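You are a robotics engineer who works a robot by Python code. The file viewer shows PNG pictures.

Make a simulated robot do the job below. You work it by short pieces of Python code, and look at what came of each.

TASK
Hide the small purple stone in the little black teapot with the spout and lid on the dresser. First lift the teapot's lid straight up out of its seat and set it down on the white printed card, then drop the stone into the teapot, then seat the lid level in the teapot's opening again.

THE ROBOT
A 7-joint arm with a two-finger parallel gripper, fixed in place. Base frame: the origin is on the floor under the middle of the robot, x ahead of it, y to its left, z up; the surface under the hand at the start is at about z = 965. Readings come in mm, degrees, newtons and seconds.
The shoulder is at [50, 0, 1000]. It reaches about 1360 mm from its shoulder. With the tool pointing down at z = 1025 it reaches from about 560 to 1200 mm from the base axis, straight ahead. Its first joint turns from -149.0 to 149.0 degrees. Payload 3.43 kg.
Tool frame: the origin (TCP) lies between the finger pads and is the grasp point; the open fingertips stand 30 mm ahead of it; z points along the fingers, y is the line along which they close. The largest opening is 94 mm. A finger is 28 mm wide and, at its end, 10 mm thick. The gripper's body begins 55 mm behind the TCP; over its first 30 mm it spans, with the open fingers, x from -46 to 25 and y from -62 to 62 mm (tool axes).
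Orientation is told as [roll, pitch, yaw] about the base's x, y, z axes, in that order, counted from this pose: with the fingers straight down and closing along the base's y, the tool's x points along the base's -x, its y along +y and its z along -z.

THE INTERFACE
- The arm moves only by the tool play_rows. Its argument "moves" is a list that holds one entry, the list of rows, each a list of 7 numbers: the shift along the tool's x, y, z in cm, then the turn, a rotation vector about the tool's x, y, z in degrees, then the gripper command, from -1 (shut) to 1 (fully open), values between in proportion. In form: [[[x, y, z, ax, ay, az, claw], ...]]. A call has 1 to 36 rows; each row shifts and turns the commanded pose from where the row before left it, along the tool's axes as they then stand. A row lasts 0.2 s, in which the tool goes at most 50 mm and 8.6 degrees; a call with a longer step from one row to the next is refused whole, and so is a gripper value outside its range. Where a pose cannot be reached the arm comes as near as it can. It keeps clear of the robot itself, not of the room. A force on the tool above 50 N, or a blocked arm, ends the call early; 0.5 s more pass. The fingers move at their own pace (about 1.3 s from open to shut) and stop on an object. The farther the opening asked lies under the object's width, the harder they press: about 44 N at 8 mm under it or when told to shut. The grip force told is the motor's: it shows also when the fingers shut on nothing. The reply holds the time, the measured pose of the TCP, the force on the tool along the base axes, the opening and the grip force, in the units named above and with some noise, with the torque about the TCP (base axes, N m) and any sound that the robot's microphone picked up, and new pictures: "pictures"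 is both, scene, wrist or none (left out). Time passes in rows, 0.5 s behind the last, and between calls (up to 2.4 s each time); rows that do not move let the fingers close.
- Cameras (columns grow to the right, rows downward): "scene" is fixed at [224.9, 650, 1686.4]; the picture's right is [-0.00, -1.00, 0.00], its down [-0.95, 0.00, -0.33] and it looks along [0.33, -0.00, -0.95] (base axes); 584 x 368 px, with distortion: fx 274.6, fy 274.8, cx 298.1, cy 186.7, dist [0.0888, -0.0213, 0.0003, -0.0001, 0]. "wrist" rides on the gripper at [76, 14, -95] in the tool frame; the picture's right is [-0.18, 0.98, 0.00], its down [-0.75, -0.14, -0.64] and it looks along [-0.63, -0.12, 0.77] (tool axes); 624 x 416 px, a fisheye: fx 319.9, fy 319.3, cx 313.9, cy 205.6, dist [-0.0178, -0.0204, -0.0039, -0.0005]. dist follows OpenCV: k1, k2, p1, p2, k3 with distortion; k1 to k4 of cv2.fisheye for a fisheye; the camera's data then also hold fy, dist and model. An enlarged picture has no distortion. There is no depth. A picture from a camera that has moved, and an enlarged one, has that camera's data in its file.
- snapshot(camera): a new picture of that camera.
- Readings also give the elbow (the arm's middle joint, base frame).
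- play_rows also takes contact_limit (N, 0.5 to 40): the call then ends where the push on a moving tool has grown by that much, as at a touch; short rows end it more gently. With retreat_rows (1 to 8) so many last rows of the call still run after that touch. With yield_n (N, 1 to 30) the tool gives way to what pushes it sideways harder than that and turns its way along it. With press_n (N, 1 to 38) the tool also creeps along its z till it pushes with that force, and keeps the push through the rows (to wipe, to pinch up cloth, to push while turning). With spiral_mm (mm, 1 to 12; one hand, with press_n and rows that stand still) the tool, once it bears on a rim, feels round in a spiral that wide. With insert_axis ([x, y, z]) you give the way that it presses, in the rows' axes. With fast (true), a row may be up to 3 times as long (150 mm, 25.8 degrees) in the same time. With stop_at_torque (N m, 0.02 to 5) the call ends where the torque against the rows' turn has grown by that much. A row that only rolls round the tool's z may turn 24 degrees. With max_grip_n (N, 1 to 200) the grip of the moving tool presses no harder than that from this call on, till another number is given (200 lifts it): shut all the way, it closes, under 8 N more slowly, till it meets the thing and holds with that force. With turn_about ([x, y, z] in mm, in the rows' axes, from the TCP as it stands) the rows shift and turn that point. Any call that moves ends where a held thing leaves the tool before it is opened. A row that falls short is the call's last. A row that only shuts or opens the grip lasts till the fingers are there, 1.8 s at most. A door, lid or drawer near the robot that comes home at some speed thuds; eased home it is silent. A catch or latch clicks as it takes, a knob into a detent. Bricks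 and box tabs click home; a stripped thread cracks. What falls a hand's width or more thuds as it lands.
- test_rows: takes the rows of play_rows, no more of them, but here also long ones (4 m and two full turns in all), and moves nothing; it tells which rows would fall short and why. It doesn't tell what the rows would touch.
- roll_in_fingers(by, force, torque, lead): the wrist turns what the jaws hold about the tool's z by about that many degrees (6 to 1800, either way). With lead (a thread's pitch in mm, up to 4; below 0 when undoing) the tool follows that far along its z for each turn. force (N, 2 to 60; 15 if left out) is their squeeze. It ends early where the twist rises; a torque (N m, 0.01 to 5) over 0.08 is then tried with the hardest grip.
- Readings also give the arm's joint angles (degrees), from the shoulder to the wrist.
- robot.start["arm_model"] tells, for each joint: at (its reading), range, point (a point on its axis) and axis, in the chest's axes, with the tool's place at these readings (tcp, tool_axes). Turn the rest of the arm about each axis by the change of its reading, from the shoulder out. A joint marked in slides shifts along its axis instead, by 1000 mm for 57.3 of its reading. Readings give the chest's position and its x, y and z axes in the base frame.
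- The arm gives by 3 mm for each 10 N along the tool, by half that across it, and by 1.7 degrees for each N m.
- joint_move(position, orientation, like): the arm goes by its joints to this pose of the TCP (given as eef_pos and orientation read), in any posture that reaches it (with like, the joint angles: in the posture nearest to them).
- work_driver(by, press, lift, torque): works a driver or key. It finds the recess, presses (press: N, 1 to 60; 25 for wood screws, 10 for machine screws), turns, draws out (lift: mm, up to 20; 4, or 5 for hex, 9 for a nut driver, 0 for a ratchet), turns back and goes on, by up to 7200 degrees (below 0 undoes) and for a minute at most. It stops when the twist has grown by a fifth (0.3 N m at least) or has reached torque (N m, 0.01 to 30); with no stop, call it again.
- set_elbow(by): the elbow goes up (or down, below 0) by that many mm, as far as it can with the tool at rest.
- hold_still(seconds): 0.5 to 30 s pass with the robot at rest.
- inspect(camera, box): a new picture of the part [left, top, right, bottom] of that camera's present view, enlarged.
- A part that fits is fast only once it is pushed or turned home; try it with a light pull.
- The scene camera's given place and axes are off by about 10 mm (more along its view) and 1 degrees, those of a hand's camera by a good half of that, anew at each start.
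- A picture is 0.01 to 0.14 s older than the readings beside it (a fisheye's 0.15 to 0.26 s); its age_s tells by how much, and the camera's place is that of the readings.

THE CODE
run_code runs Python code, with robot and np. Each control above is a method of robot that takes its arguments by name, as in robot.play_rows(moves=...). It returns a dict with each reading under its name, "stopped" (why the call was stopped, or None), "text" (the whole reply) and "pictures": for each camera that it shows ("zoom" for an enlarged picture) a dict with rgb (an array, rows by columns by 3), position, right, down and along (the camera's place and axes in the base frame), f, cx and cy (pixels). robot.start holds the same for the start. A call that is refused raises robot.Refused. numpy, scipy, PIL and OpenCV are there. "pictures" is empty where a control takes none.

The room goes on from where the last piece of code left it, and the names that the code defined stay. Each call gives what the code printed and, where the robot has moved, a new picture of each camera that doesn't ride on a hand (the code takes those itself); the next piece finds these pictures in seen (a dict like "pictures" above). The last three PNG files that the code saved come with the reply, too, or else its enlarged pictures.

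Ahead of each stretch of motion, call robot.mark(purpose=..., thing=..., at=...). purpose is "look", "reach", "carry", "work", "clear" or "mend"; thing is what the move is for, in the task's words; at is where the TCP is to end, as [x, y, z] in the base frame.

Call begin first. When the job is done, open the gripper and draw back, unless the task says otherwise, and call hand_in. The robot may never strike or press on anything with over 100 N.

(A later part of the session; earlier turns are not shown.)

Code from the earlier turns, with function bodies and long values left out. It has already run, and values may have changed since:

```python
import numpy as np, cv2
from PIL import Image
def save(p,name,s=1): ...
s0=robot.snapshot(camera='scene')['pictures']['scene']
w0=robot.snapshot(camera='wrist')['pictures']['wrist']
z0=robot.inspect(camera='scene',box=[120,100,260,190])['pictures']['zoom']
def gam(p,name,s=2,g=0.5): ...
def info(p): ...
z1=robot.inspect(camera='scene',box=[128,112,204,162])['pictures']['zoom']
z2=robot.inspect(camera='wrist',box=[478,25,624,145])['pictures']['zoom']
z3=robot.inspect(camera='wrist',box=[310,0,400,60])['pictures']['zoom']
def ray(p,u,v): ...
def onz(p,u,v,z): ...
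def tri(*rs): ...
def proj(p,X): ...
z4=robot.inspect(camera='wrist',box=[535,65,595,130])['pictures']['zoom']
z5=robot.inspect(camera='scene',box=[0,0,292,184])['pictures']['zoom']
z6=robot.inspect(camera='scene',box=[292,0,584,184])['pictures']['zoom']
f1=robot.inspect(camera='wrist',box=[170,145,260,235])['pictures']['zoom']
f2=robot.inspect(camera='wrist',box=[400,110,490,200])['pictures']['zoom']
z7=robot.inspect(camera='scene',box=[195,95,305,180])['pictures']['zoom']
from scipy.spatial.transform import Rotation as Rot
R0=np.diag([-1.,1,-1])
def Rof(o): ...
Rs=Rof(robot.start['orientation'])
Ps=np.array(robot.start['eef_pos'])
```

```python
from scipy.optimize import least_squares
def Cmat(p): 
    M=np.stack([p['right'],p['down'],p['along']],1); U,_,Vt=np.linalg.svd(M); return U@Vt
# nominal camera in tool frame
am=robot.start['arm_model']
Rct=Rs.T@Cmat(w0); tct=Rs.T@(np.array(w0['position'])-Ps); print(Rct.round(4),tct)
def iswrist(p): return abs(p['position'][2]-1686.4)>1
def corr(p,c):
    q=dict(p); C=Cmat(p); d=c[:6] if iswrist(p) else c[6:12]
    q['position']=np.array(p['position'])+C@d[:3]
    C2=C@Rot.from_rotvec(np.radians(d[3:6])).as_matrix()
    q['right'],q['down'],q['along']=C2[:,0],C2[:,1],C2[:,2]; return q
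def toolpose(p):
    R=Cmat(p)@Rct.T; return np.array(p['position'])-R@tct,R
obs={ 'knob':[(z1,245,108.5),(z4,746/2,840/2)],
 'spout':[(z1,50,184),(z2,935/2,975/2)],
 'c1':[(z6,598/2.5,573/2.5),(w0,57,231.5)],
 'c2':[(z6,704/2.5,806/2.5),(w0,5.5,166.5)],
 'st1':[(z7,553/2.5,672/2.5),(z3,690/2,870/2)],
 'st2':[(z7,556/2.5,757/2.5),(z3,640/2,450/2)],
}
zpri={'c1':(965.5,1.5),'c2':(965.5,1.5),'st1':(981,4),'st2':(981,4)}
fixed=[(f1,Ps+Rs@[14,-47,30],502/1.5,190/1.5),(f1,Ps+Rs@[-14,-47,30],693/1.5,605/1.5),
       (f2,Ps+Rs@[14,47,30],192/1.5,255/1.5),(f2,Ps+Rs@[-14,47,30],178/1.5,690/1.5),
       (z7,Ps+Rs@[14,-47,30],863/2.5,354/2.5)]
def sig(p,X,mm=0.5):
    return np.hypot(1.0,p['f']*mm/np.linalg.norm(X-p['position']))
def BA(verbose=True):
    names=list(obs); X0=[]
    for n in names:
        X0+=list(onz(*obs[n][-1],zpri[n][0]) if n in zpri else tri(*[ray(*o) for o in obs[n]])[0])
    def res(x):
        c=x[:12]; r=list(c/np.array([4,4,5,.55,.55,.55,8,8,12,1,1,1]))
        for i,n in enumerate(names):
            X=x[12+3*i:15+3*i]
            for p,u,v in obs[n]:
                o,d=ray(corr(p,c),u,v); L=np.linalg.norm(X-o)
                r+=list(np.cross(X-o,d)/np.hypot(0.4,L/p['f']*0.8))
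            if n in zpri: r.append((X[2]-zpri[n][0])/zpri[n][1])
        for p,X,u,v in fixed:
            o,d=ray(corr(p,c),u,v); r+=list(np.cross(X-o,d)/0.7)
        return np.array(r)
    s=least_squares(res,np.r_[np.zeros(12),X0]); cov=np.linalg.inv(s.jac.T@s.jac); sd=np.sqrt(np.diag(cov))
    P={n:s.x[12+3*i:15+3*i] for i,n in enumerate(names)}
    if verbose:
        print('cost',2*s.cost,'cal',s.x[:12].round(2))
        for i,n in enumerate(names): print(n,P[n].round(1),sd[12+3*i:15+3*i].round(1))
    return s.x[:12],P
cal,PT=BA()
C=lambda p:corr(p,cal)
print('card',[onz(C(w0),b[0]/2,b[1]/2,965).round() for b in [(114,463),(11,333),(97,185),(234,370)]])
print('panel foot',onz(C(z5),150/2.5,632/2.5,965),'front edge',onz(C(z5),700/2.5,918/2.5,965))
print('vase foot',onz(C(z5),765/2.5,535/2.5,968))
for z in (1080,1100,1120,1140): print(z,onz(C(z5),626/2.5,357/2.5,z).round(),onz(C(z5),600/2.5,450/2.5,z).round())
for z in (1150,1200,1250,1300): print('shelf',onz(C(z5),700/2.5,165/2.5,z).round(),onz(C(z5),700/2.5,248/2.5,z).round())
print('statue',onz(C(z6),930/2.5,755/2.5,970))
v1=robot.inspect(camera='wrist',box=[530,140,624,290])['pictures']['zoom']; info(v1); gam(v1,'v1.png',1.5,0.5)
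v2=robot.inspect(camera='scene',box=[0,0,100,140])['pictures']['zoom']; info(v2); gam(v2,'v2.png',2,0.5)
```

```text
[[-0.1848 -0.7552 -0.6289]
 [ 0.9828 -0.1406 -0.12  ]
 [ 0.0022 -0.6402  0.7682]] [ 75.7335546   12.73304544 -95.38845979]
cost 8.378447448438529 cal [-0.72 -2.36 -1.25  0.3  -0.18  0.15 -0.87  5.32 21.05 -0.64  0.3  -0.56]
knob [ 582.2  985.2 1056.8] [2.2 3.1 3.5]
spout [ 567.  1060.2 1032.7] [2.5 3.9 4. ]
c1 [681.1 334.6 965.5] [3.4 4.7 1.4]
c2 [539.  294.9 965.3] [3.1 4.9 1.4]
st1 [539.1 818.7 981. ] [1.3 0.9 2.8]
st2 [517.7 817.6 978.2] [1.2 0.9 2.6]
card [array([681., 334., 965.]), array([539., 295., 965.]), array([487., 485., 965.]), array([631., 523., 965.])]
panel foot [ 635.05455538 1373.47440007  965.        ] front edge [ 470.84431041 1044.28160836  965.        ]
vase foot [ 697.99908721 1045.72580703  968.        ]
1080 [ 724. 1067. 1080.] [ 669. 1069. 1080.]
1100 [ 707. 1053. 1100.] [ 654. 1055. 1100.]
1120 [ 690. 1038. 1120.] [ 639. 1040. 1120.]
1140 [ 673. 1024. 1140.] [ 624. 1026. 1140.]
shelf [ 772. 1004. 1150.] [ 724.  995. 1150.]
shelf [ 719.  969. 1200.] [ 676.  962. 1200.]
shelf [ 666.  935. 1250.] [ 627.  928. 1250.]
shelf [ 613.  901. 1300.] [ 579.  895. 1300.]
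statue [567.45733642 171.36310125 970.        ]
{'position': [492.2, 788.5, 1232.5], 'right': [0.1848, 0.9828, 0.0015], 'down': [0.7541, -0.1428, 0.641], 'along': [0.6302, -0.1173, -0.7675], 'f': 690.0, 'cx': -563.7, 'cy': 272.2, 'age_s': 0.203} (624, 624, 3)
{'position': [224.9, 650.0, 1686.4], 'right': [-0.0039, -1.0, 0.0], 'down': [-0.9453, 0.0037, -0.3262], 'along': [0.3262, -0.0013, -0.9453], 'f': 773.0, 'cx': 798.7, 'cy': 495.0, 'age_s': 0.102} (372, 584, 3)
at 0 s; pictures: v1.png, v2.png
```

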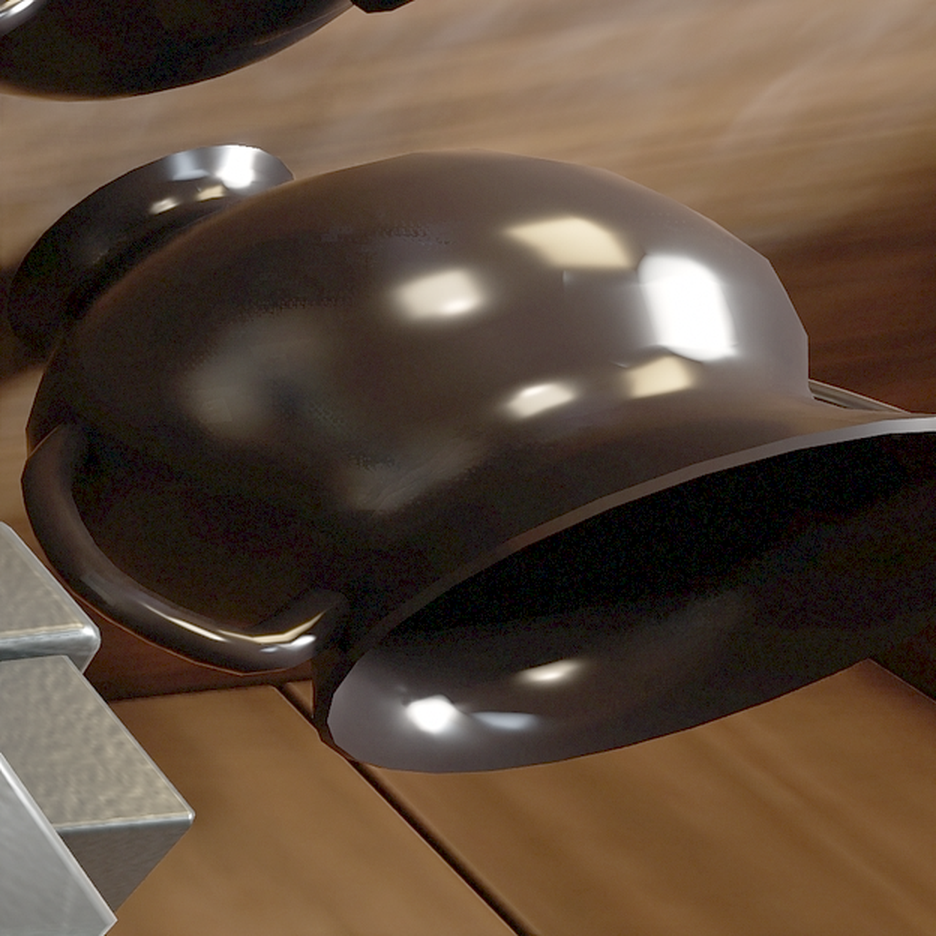

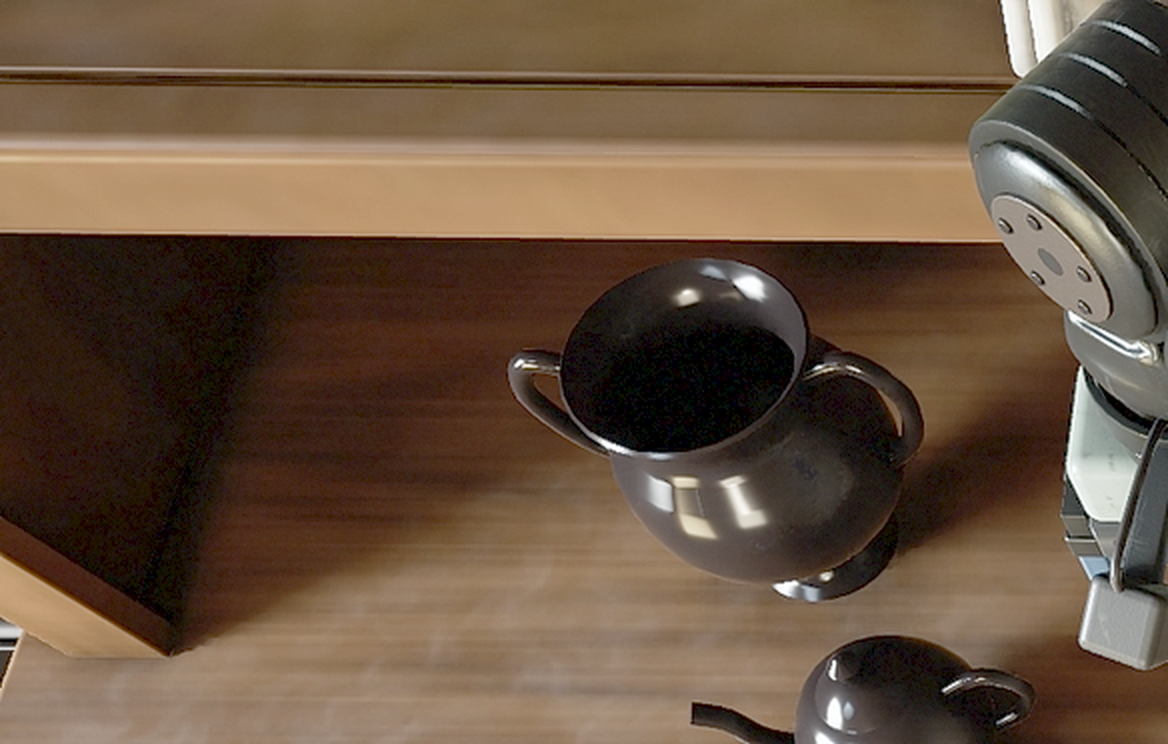

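```python
def ortho(p,c,z,half=40,s=12,g=0.5):
    n=int(2*half*s); j,i=np.meshgrid(np.arange(n),np.arange(n))
    X=np.stack([c[0]+half-i/s,c[1]+half-j/s,np.full(i.shape,float(z))],-1).reshape(-1,3)
    uv=proj(p,X).reshape(n,n,2).astype(np.float32)
    a=(255*(np.array(p['rgb'])/255.)**g).astype(np.uint8)
    im=cv2.remap(a,uv[...,0],uv[...,1],cv2.INTER_CUBIC)
    for x in range(int(np.ceil((c[0]-half)/10))*10,int(c[0]+half)+1,10):
        for y in range(int(np.ceil((c[1]-half)/10))*10,int(c[1]+half)+1,10):
            q=(int((c[1]+half-y)*s),int((c[0]+half-x)*s)); cv2.drawMarker(im,q,(0,255,0),cv2.MARKER_CROSS,7,1)
            cv2.putText(im,str(x),(0,q[1]),0,0.4,(255,255,0)); cv2.putText(im,str(y),(q[0],10),0,0.4,(255,255,0))
    return im
st=[(640,367),(583,375),(335,500),(247,675),(241,745),(268,795),(428,917),(665,918),(712,905),(745,860),(816,688),(828,622),(810,567),(708,415)]
SP=np.array([onz(C(z3),u/2,v/2,975) for u,v in st]); print(SP.round(1))
for a in range(0,180,10):
    d=np.array([-np.sin(np.radians(a)),np.cos(np.radians(a)),0]); print(a,np.ptp(SP@d).round(1),end='; ')
def fitc(P):
    P=np.array(P)[:,:2]; A=np.c_[2*P,np.ones(len(P))]; s=np.linalg.lstsq(A,(P**2).sum(1),rcond=None)[0]
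    r=np.sqrt(s[2]+s[0]**2+s[1]**2); return s[:2].round(1),round(r,1),np.std(np.linalg.norm(P-s[:2],axis=1)).round(2)
lid4=[(767,555),(737,500),(652,477),(545,495),(422,553),(315,643),(235,745)]
kn4=[(793,745),(772,726),(717,731),(655,762),(605,805),(577,853),(578,888),(605,905),(655,900)]
print()
for z in (1030,1033,1036,1039): print('lid',z,fitc([onz(C(z4),u/2,v/2,z) for u,v in lid4]))
for z in (1049,1051,1053): print('knob',z,fitc([onz(C(z4),u/2,v/2,z) for u,v in kn4]))
print(onz(C(z4),373,420,1056.8))
print('vase2 foot',onz(C(w0),455/2,445/2,968))
Image.fromarray(np.hstack([ortho(C(z3),(530,812),977,28),ortho(C(z7),(530,812),977,28)])).save('o1.png')
Image.fromarray(np.hstack([ortho(C(z4),(582,985),1035,40,9),ortho(C(z1),(582,985),1035,40,9)])).save('o2.png')
z8=robot.inspect(camera='scene',box=[215,145,260,175])['pictures']['zoom']; info(z8); gam(z8,'z8.png',2,0.8)
```

```text
[[514.1 818.5 975. ]
 [513.8 815.2 975. ]
 [517.1 800.2 975. ]
 [524.8 793.8 975. ]
 [528.4 792.8 975. ]
 [531.3 794.1 975. ]
 [539.8 802.9 975. ]
 [542.7 817.6 975. ]
 [542.5 820.5 975. ]
 [540.4 822.7 975. ]
 [532.  827.6 975. ]
 [528.7 828.5 975. ]
 [525.7 827.6 975. ]
 [517.1 822.2 975. ]]
0 35.7; 10 35.1; 20 33.6; 30 31.8; 40 30.7; 50 29.8; 60 30.1; 70 29.5; 80 28.4; 90 28.9; 100 29.2; 110 30.9; 120 32.2; 130 32.5; 140 32.2; 150 32.9; 160 34.2; 170 35.2; 
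lid 1030 (array([581.4, 984.2]), np.float64(22.3), np.float64(0.12))
lid 1033 (array([580. , 981.2]), np.float64(22.0), np.float64(0.12))
lid 1036 (array([578.6, 978.3]), np.float64(21.7), np.float64(0.12))
lid 1039 (array([577.3, 975.4]), np.float64(21.3), np.float64(0.12))
knob 1049 (array([583. , 987.3]), np.float64(7.7), np.float64(0.06))
knob 1051 (array([582. , 985.1]), np.float64(7.6), np.float64(0.06))
knob 1053 (array([580.9, 982.9]), np.float64(7.5), np.float64(0.05))
[ 582.03022521  985.05931786 1056.8       ]
vase2 foot [709.73843499 644.8935153  968.        ]
{'position': [224.9, 650.0, 1686.4], 'right': [-0.0039, -1.0, 0.0], 'down': [-0.9453, 0.0037, -0.3262], 'along': [0.3262, -0.0013, -0.9453], 'f': 3413.9, 'cx': 1040.2, 'cy': 516.5, 'age_s': 0.102} (372, 584, 3)
at 0 s; pictures: o1.png, o2.png, z8.png
```

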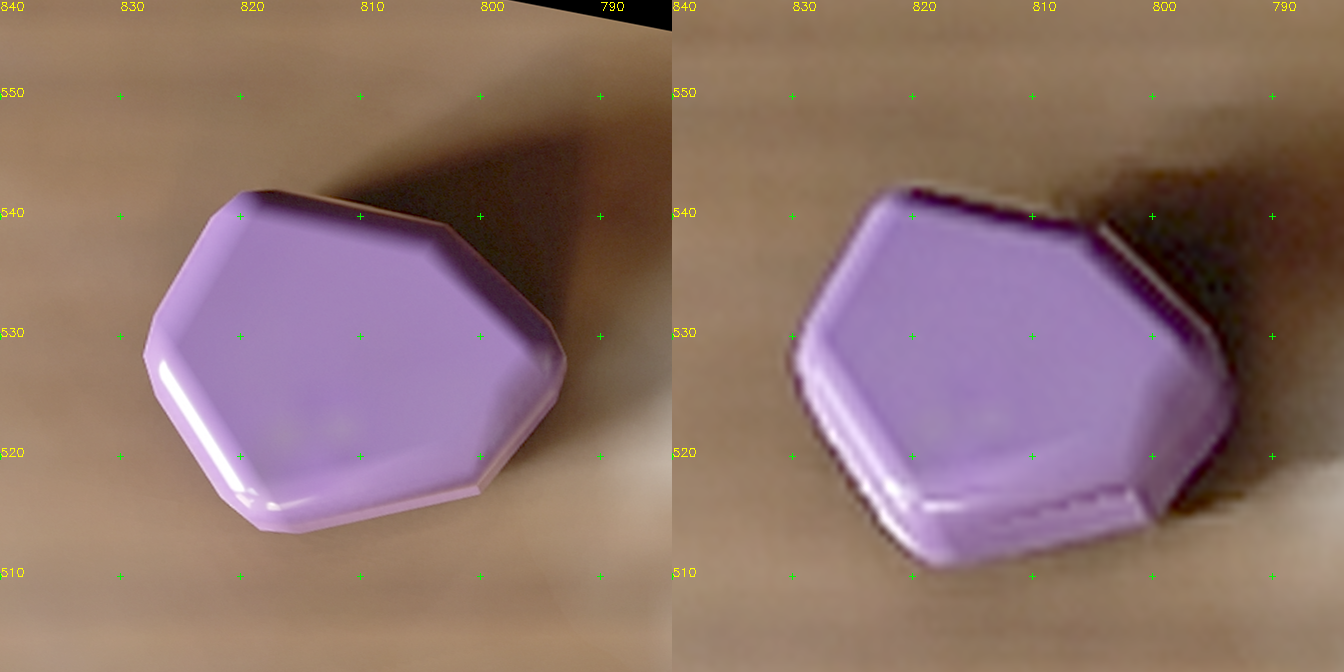

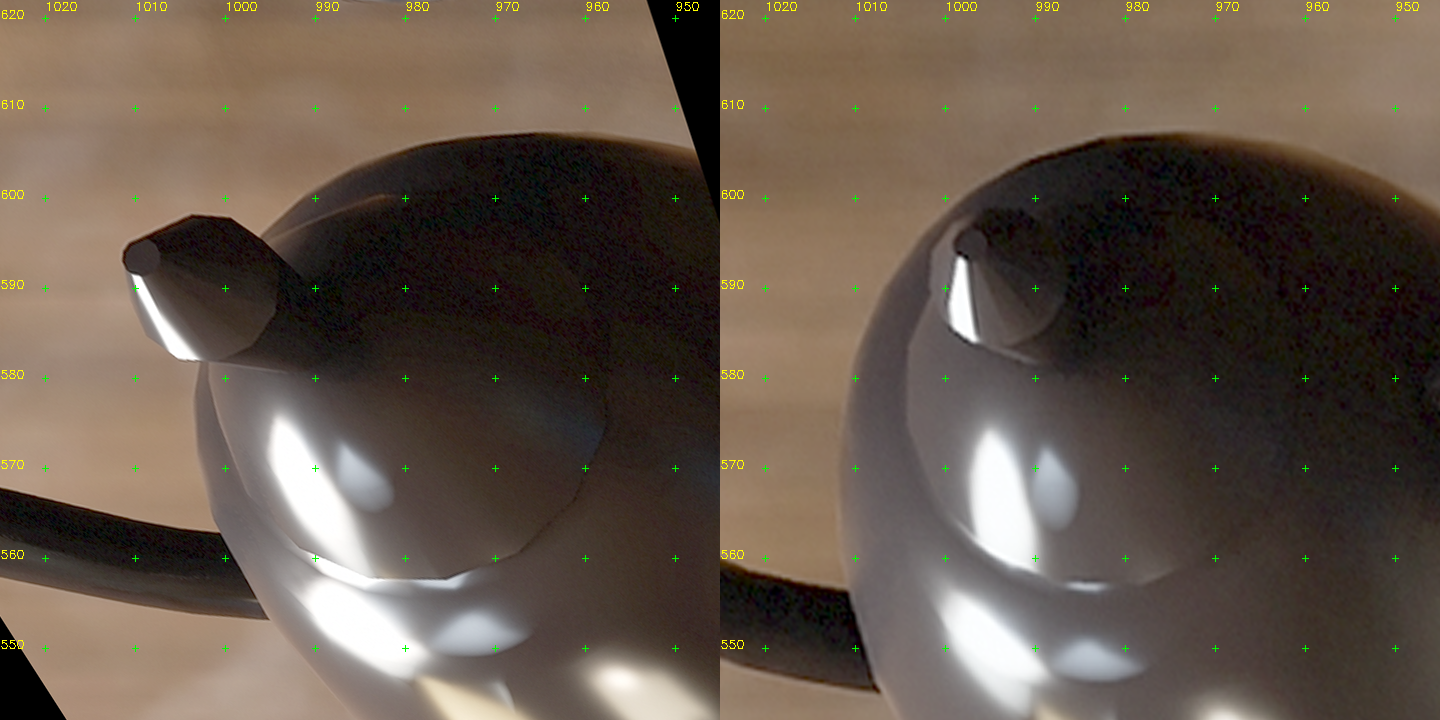

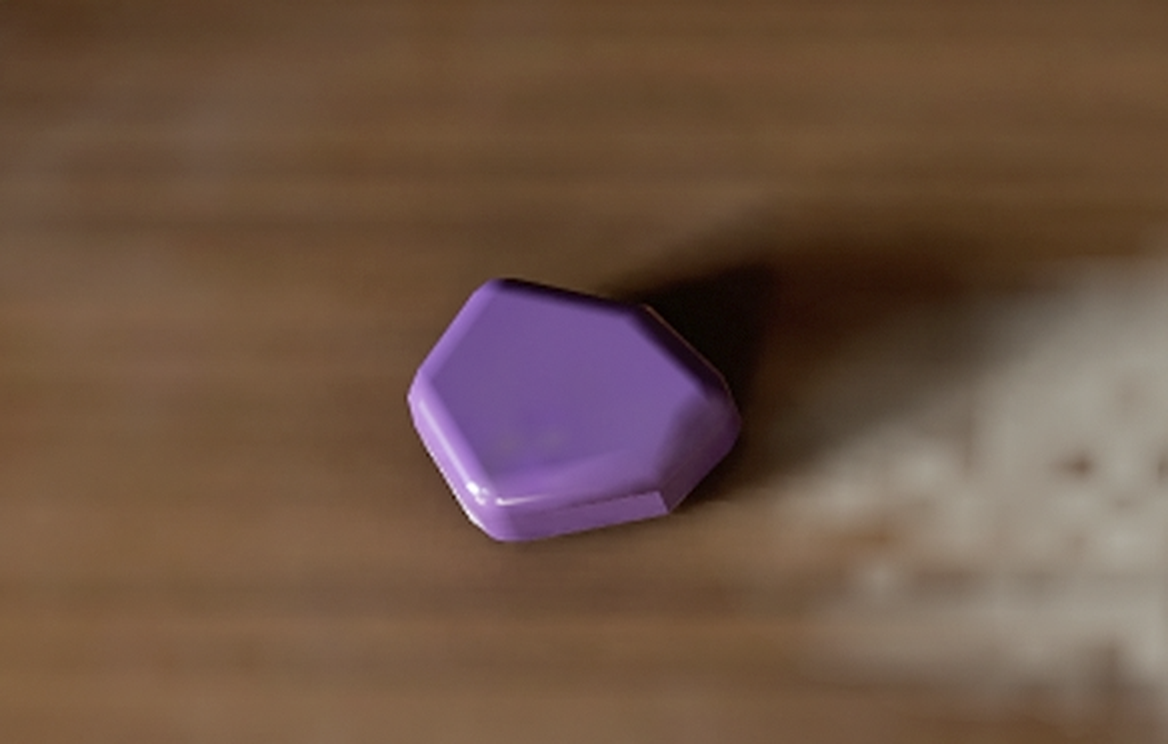

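```python
from scipy.spatial.transform import Slerp
from scipy.ndimage import gaussian_filter1d
claw=lambda mm: float(np.clip(mm/47.-1,-1,1))
cmd={'p':Ps.copy(),'R':Rs.copy(),'g':1.0}
def tcp(tip,R): return np.array(tip,float)-30*R[:,2]
def plan(wps,R1=None,g=None,n=10,rot=(0,1),gr=(0,1),round_mm=12,start=None,ease=True):
    st=start or cmd
    P=np.array([st['p']]+[np.array(w,float) for w in wps]); R1=st['R'] if R1 is None else R1; g=st['g'] if g is None else g
    L=np.r_[0,np.cumsum(np.linalg.norm(np.diff(P,axis=0),axis=1))+1e-9]; N=1000
    s=np.linspace(0,L[-1],N); D=np.stack([np.interp(s,L,P[:,k]) for k in range(3)],1)
    if len(wps)>1:
        E=np.vstack([2*D[0]-D[:0:-1],D,2*D[-1]-D[-2::-1]]); D=gaussian_filter1d(E,round_mm/L[-1]*N,axis=0)[N-1:2*N-1]
    sl=Slerp([0,1],Rot.from_matrix([st['R'],R1])); out=[]
    sm=lambda t:(lambda u:u*u*(3-2*u))(np.clip(t,0,1))
    for i in range(1,n+1):
        t=i/n; u=sm(t) if ease else t
        p=np.array([np.interp(u*(N-1),np.arange(N),D[:,k]) for k in range(3)])
        out.append({'p':p,'R':sl(sm((t-rot[0])/(rot[1]-rot[0]))).as_matrix(),'g':st['g']+(g-st['g'])*float(np.clip((t-gr[0])/(gr[1]-gr[0]),0,1))})
    return out
def rows(poses):
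    c=cmd; r=[]
    for q in poses:
        r.append([float(x) for x in np.r_[c['R'].T@(q['p']-c['p'])/10,np.degrees(Rot.from_matrix(c['R'].T@q['R']).as_rotvec()),q['g']]]); c=q
    return [r]
def show(r): print({k:r.get(k) for k in('t','stopped','eef_pos','orientation','contact_force','moment','finger_gap','grip_force','joint angles')},{k:v for k,v in r.items() if k not in('t','stopped','eef_pos','orientation','contact_force','moment','finger_gap','grip_force','joint angles','text','pictures','elbow','chest position','chest axes')})
def go(poses,**k):
    global cmd,last
    r=robot.play_rows(moves=rows(poses),**k); last=r; show(r)
    cmd=dict(poses[-1]); print('cmd',cmd['p'].round(1),'err',(np.array(r['eef_pos'])-cmd['p']).round(1))
    if r['stopped']: cmd={'p':np.array(r['eef_pos']),'R':Rof(r['orientation']),'g':cmd['g']}
    return r
RL=Rof([0,-10,0])
pre=tcp([579,983,1080],RL)
pl=plan([[566,940,1132],pre],RL,claw(40),n=10,rot=(0,.8),gr=(0,.7),round_mm=20)
print(robot.test_rows(moves=rows(pl))['text'])
chk=[pl[-1]]+[{'p':tcp(t,RL),'R':RL,'g':0} for t in ([582,985,1043],[582,985,1090],[550,700,1070],[575,412,1040],[575,412,980])]
print(robot.test_rows(moves=rows(chk))['text'])
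```

```text
every row is in reach
every row is in reach
at 0 s; pictures: scene
```

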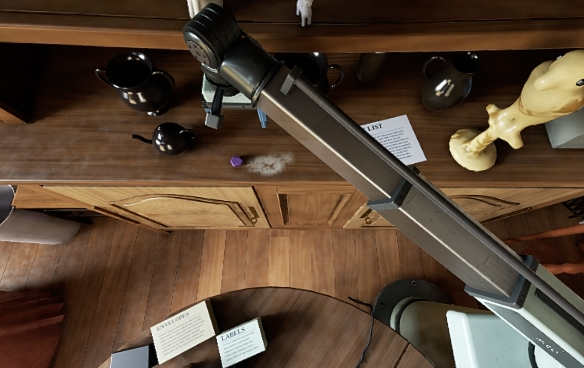

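```python
robot.mark(purpose='reach',thing="teapot's lid",at=tcp([582,985,1043],RL).round(1).tolist())
r=go(pl)
w1=robot.snapshot(camera='wrist')['pictures']['wrist']; info(w1); gam(w1,'w1.png',2,0.6)
def zoomat(cam,p,X,h):
    u,v=proj(C(p),X)[0]; a=h*(1.57 if cam=='scene' else 1)
    H,W=p['rgb'].shape[:2]
    return robot.inspect(camera=cam,box=[int(max(0,u-a)),int(max(0,v-h)),int(min(W,u+a)),int(min(H,v+h))])['pictures']['zoom']
a1=zoomat('wrist',w1,[582,985,1045],55); info(a1); gam(a1,'a1.png',2,0.5)
```

```text
{'t': 2.4, 'stopped': None, 'eef_pos': [574.3, 983.1, 1107.4], 'orientation': [0.0, -10.0, -0.1], 'contact_force': [0.0, 0.4, 0.5], 'moment': [-0.01, 0.02, 0.01], 'finger_gap': 39.8, 'grip_force': 0.1, 'joint angles': [-63.5, 105.5, 18.3, 18.3, -9.1, -100.9, 61.5]} {"joints allow a turn about the tool's z of": [110.0, -230.0]}
cmd [ 573.8  983.  1109.5] err [ 0.5  0.1 -2.1]
{'position': [483.7, 996.7, 1187.4], 'right': [0.184, 0.9824, 0.0303], 'down': [0.6314, -0.1418, 0.7624], 'along': [0.7534, -0.1211, -0.6464], 'f': 319.9, 'cx': 313.9, 'cy': 205.6, 'fy': 319.3, 'dist': [-0.0178, -0.0204, -0.0039, -0.0005], 'model': 'fisheye', 'age_s': 0.175} (416, 624, 3)
{'position': [483.7, 996.7, 1187.4], 'right': [0.184, 0.9824, 0.0303], 'down': [0.6314, -0.1418, 0.7624], 'along': [0.7534, -0.1211, -0.6464], 'f': 1650.9, 'cx': 277.2, 'cy': 741.1, 'age_s': 0.175} (624, 624, 3)
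at 2 s; pictures: scene, w1.png, a1.png
```

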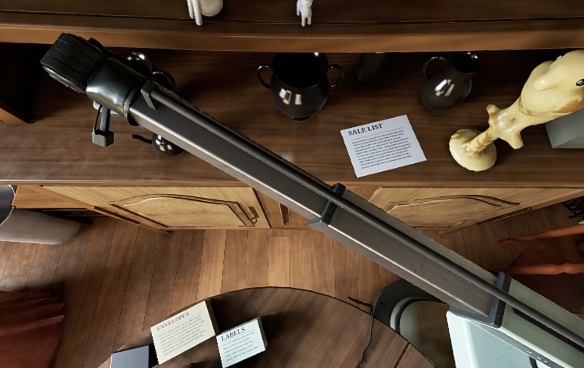

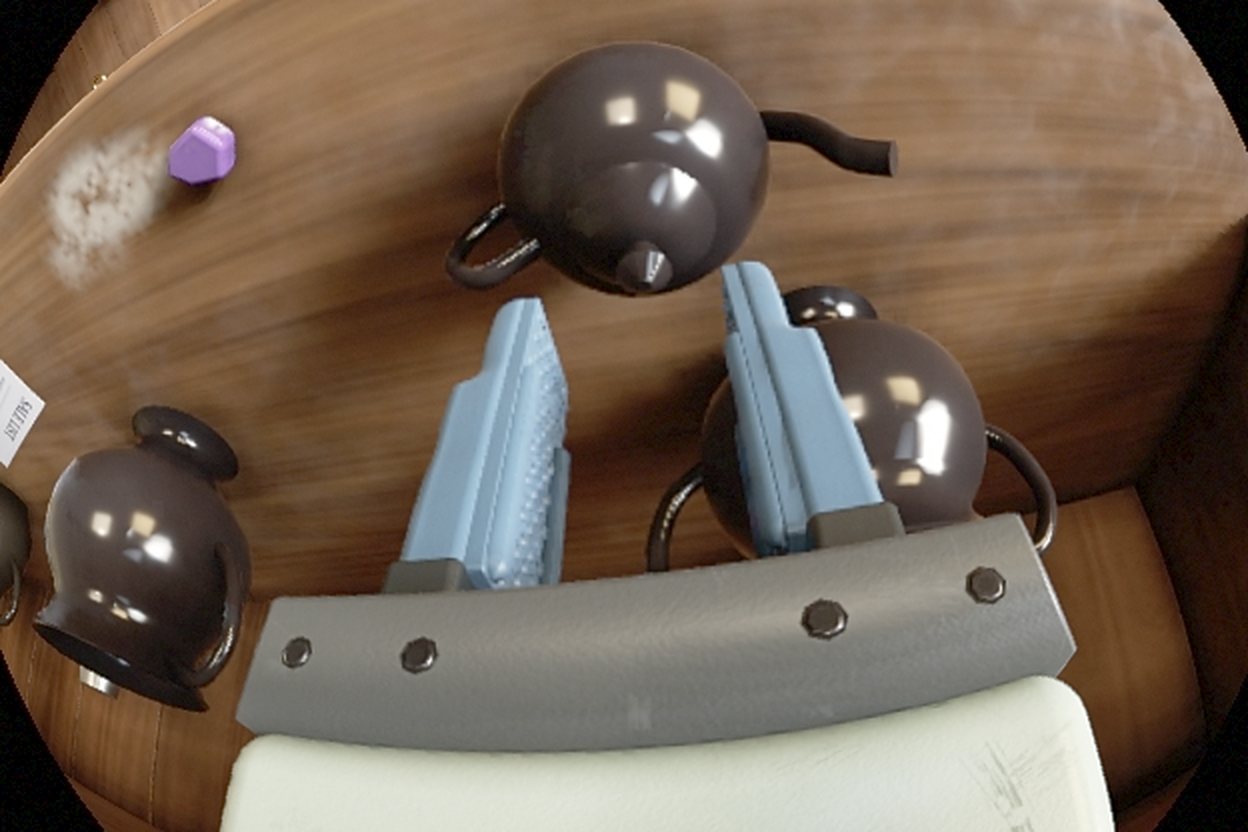

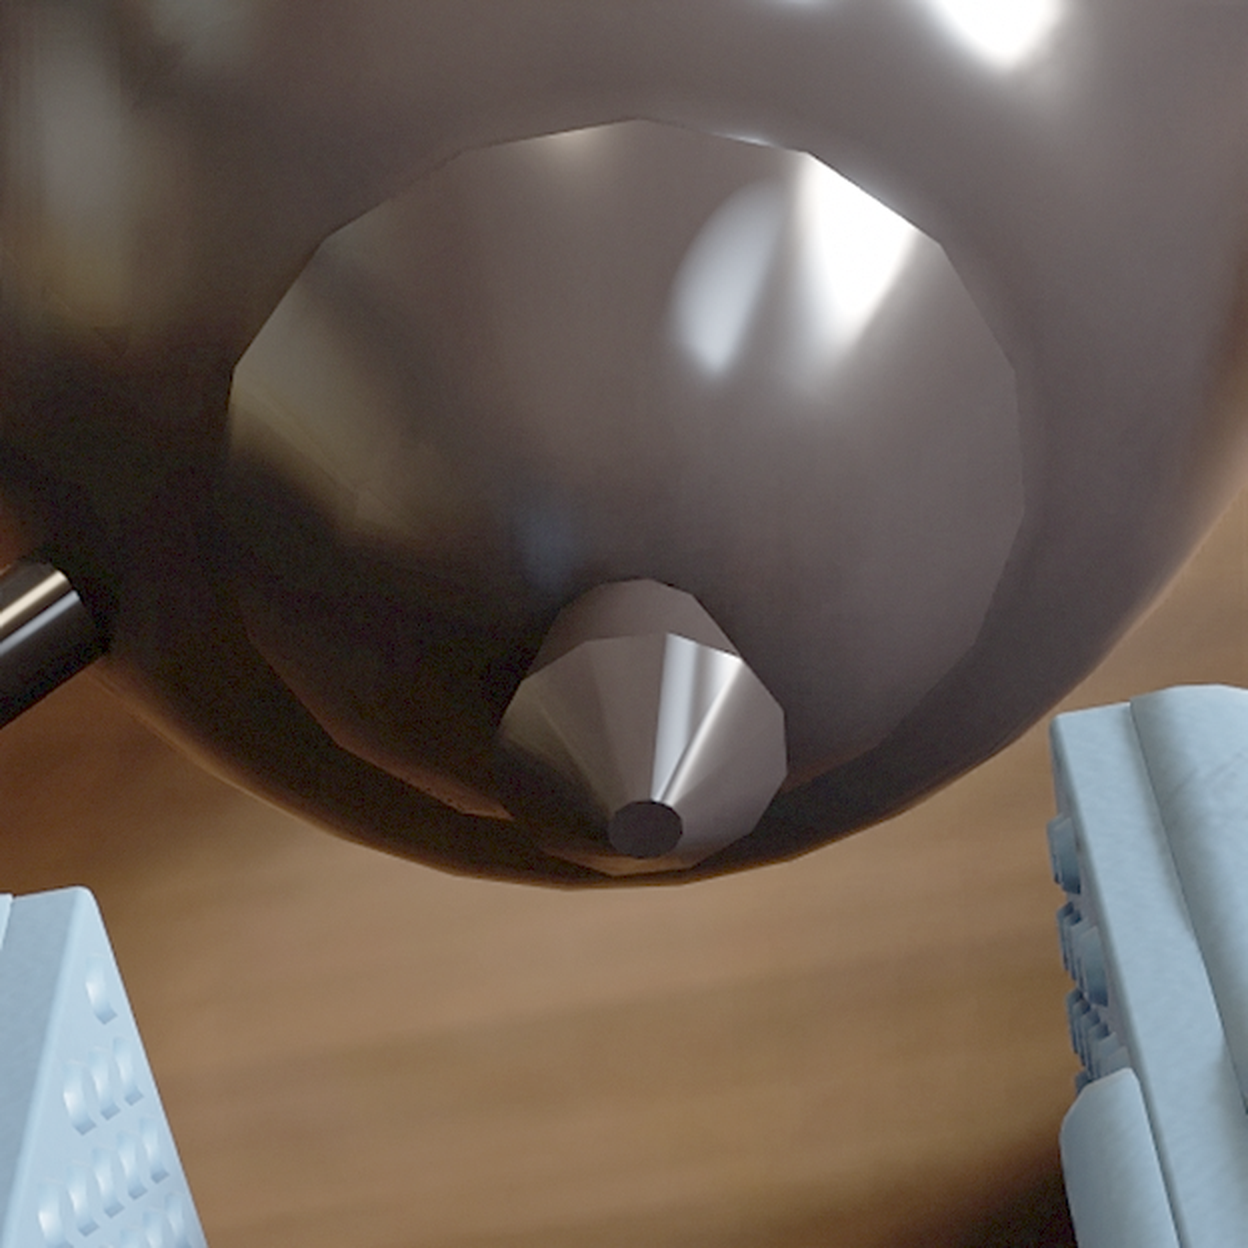

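```python
print(r['text'])
q=robot.snapshot(camera='wrist'); print(q['text']); 
P1,R1=toolpose(w1); print(P1,Rot.from_matrix(R1@R0).as_euler('xyz',degrees=True))
a2=zoomat('wrist',w1,[528,811,975],30); info(a2); gam(a2,'a2.png',1.5,0.8)
s1=robot.snapshot(camera='scene')['pictures']['scene']
a3=zoomat('scene',s1,[585,409,965],42); info(a3); gam(a3,'a3.png',2,1)
obs['knob'].append((a1,645/2,829/2)); obs['spout'].append((w1,894/2,159/2))
fixed+=[(a1,P1+R1@[14,-19.9,30],92/2,886/2),(a1,P1+R1@[14,19.9,30],1049/2,716/2)]
cal,PT=BA()
lid1=[(233,375),(322,242),(465,152),(640,118),(808,153),(941,245),(1014,372),(1025,512),(977,643),(878,747),(338,745),(250,640)]
kn1=[(503,708),(533,668),(592,638),(668,632),(741,657),(783,708),(787,770),(755,828)]
kb1=[(555,617),(595,587),(643,579),(692,595)]
for z in (1026,1029,1032): print('lid',z,fitc([onz(C(a1),u/2,v/2,z) for u,v in lid1]),fitc([onz(C(z4),u/2,v/2,z) for u,v in lid4]))
for z in (1047,1049,1051): print('knob',z,fitc([onz(C(a1),u/2,v/2,z) for u,v in kn1]),fitc([onz(C(z4),u/2,v/2,z) for u,v in kn4]))
for z in (1038,1041,1044): print('kb',z,fitc([onz(C(a1),u/2,v/2,z) for u,v in kb1]))
```

```text
t: 2.4
eef_pos: [574.3, 983.1, 1107.4]
orientation: [0.0, -10.0, -0.1]
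contact_force: [0.0, 0.4, 0.5]
moment: [-0.01, 0.02, 0.01]
finger_gap: 39.8
grip_force: 0.1
joint angles: [-63.5, 105.5, 18.3, 18.3, -9.1, -100.9, 61.5]
elbow: [497.3, 896.5, 1279.5]
joints allow a turn about the tool's z of: [110.0, -230.0]
chest position: [0.1, 0.0, 999.8]
chest axes: [[1.0, 0.0, 0.0], [0.0, 1.0, 0.0], [0.0, 0.0, 1.0]]
taken
[ 574.92958807  983.8308555  1106.72653856] [  0.01245909 -10.07385921  -0.09849094]
{'position': [483.7, 996.7, 1187.4], 'right': [0.184, 0.9824, 0.0303], 'down': [0.6314, -0.1418, 0.7624], 'along': [0.7534, -0.1211, -0.6464], 'f': 1253.8, 'cx': 1524.5, 'cy': 1022.3, 'age_s': 0.175} (624, 624, 3)
{'position': [224.9, 650.0, 1686.4], 'right': [-0.0039, -1.0, 0.0], 'down': [-0.9453, 0.0037, -0.3262], 'along': [0.3262, -0.0013, -0.9453], 'f': 1227.4, 'cx': -75.3, 'cy': 375.2, 'age_s': 0.106} (372, 584, 3)
cost 10.25057599451836 cal [-0.67 -2.71 -1.19  0.21 -0.23  0.32 -0.66  5.64 21.51 -0.63  0.25 -0.41]
knob [ 583.1  985.5 1056.6] [1.1 0.5 1.4]
spout [ 568.1 1060.4 1032.8] [1.7 1.2 2.5]
c1 [679.8 335.1 965.5] [2.6 4.1 1.4]
c2 [537.7 295.8 965.2] [2.3 4.1 1.4]
st1 [539.3 818.9 981.2] [1.3 0.7 2.8]
st2 [517.9 817.9 978.3] [1.2 0.7 2.5]
lid 1026 (array([585.2, 985.3]), np.float64(22.6), np.float64(0.03)) (array([583.9, 988.1]), np.float64(22.8), np.float64(0.13))
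lid 1029 (array([583.2, 985.5]), np.float64(22.2), np.float64(0.03)) (array([582.5, 985.2]), np.float64(22.5), np.float64(0.12))
lid 1032 (array([581.3, 985.8]), np.float64(21.8), np.float64(0.03)) (array([581.1, 982.3]), np.float64(22.1), np.float64(0.12))
knob 1047 (array([586.1, 985.2]), np.float64(7.8), np.float64(0.05)) (array([584.7, 989.5]), np.float64(7.8), np.float64(0.05))
knob 1049 (array([584.5, 985.4]), np.float64(7.7), np.float64(0.05)) (array([583.7, 987.3]), np.float64(7.7), np.float64(0.05))
knob 1051 (array([583. , 985.5]), np.float64(7.6), np.float64(0.05)) (array([582.7, 985.2]), np.float64(7.6), np.float64(0.05))
kb 1038 (array([586.4, 985.2]), np.float64(5.0), np.float64(0.0))
kb 1041 (array([584.3, 985.4]), np.float64(4.9), np.float64(0.0))
kb 1044 (array([582.1, 985.7]), np.float64(4.8), np.float64(0.0))
at 2 s; pictures: a2.png, a3.png
```

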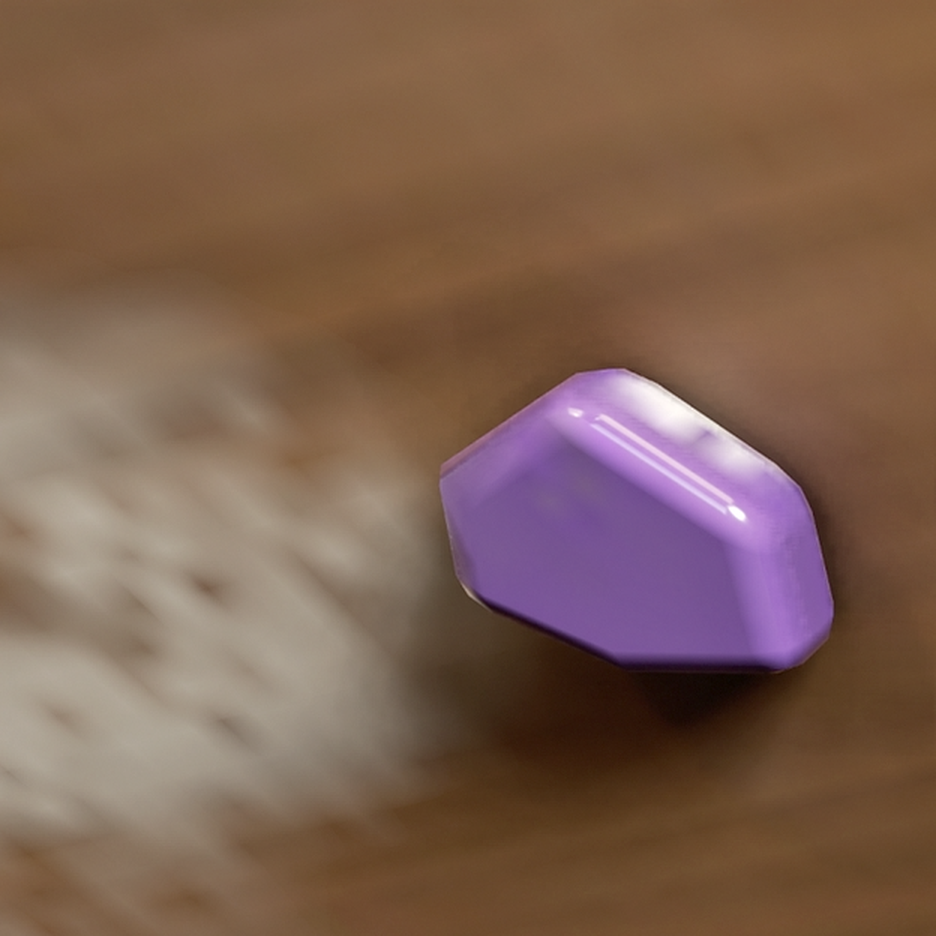

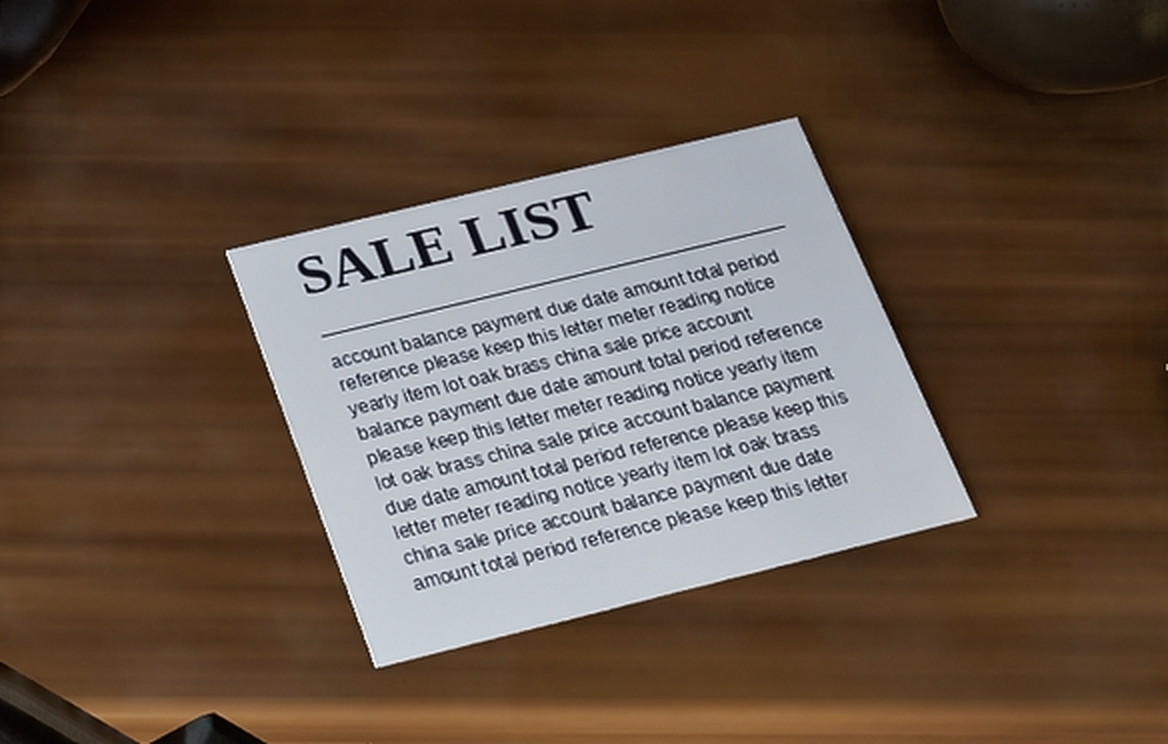

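```python
off=P1-cmd['p']; print(off)
G=np.array([583.1,985.5,1051])-23*RL[:,2]-off
r=go(plan([G],RL,claw(32),n=7),contact_limit=4)
w2=robot.snapshot(camera='wrist')['pictures']['wrist']; gam(w2,'w2.png',2,0.6)
b1=zoomat('wrist',w2,[583,985.5,1042],62); gam(b1,'b1.png',2,0.5)
P2,R2=toolpose(w2); print(P2, proj(C(b1),PT['knob'])*2, proj(C(b1),P2+R2@[0,0,23])*2)
```

```text
[ 1.1390334   0.8308555  -2.81769403]
{'t': 4.4, 'stopped': None, 'eef_pos': [578.4, 982.9, 1074.8], 'orientation': [0.0, -10.0, -0.1], 'contact_force': [-0.3, 0.0, 0.0], 'moment': [0.06, 0.0, -0.02], 'finger_gap': 32.8, 'grip_force': 0.0, 'joint angles': [-63.3, 103.9, 18.1, 18.2, -9.0, -99.3, 61.6]} {"joints allow a turn about the tool's z of": [110.0, -230.0]}
cmd [ 578.   984.7 1076.5] err [ 0.4 -1.8 -1.7]
[ 577.97520939  985.80568594 1074.05044612] [[634.67395051 872.71279355]] [[632.86619926 774.68312915]]
at 4 s; pictures: scene, w2.png, b1.png
```

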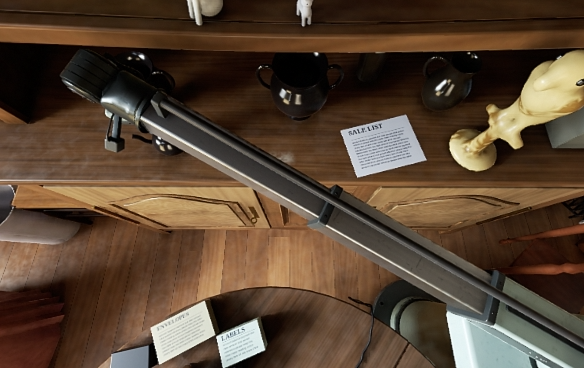

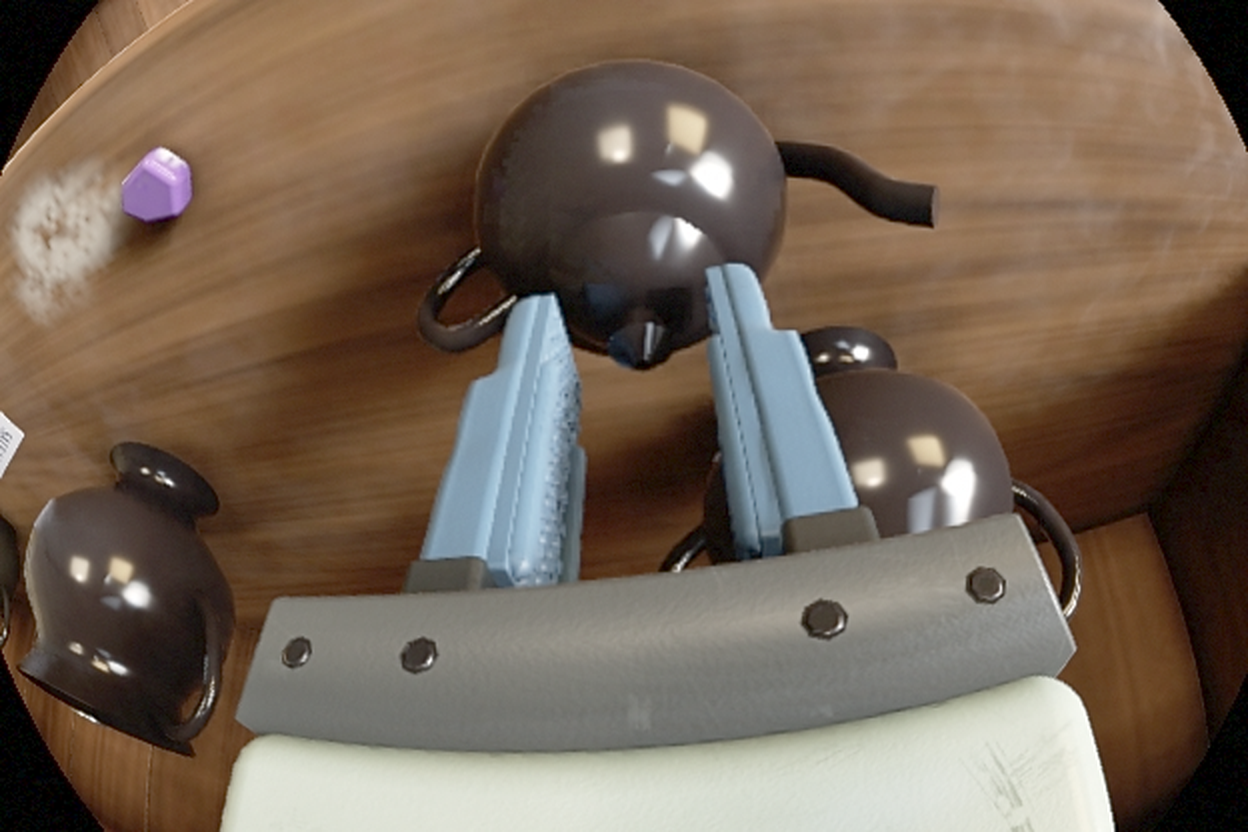

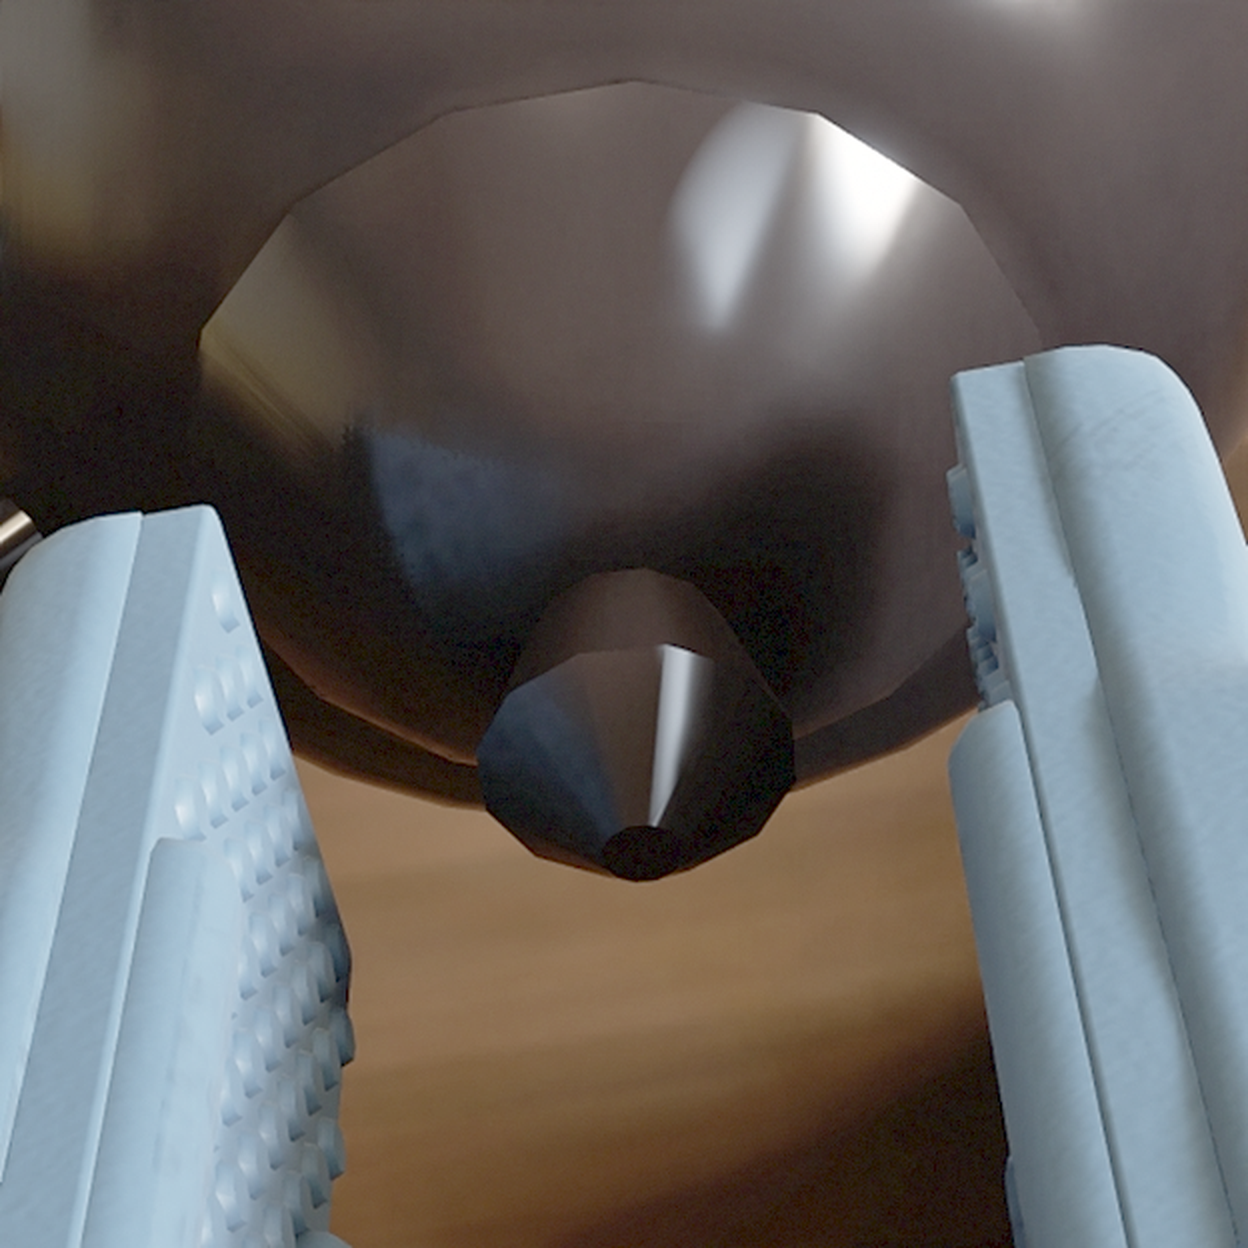

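```python
lid2=[(202,330),(293,205),(447,113),(635,79),(818,113),(963,205),(1040,330),(890,695)]
for z in (1026,1029,1032): print('lid',z,fitc([onz(C(b1),u/2,v/2,z) for u,v in lid2]))
seat=dict(cmd)
r=go([{'p':cmd['p'],'R':cmd['R'],'g':-1.0}],max_grip_n=18)
w3=robot.snapshot(camera='wrist')['pictures']['wrist']
BOX=[255,85,380,210]
b2=robot.inspect(camera='wrist',box=BOX)['pictures']['zoom']; gam(b2,'b2.png',2,0.5); print(toolpose(w3)[0])
```

```text
lid 1026 (array([584.4, 985.8]), np.float64(22.7), np.float64(0.03))
lid 1029 (array([582. , 986.1]), np.float64(22.2), np.float64(0.03))
lid 1032 (array([579.7, 986.4]), np.float64(21.7), np.float64(0.03))
{'t': 6.0, 'stopped': None, 'eef_pos': [578.4, 983.0, 1074.8], 'orientation': [0.0, -10.0, -0.1], 'contact_force': [0.1, 0.2, -0.5], 'moment': [-0.01, -0.03, 0.0], 'finger_gap': 13.8, 'grip_force': 15.1, 'joint angles': [-63.3, 103.9, 18.1, 18.1, -9.0, -99.3, 61.6]} {'mean force': [0.07, 0.14, 0.1], "joints allow a turn about the tool's z of": [110.0, -230.0]}
cmd [ 578.   984.7 1076.5] err [ 0.4 -1.7 -1.7]
[ 577.98761529  985.91888072 1074.06241256]
at 6 s; pictures: scene, b2.png
```

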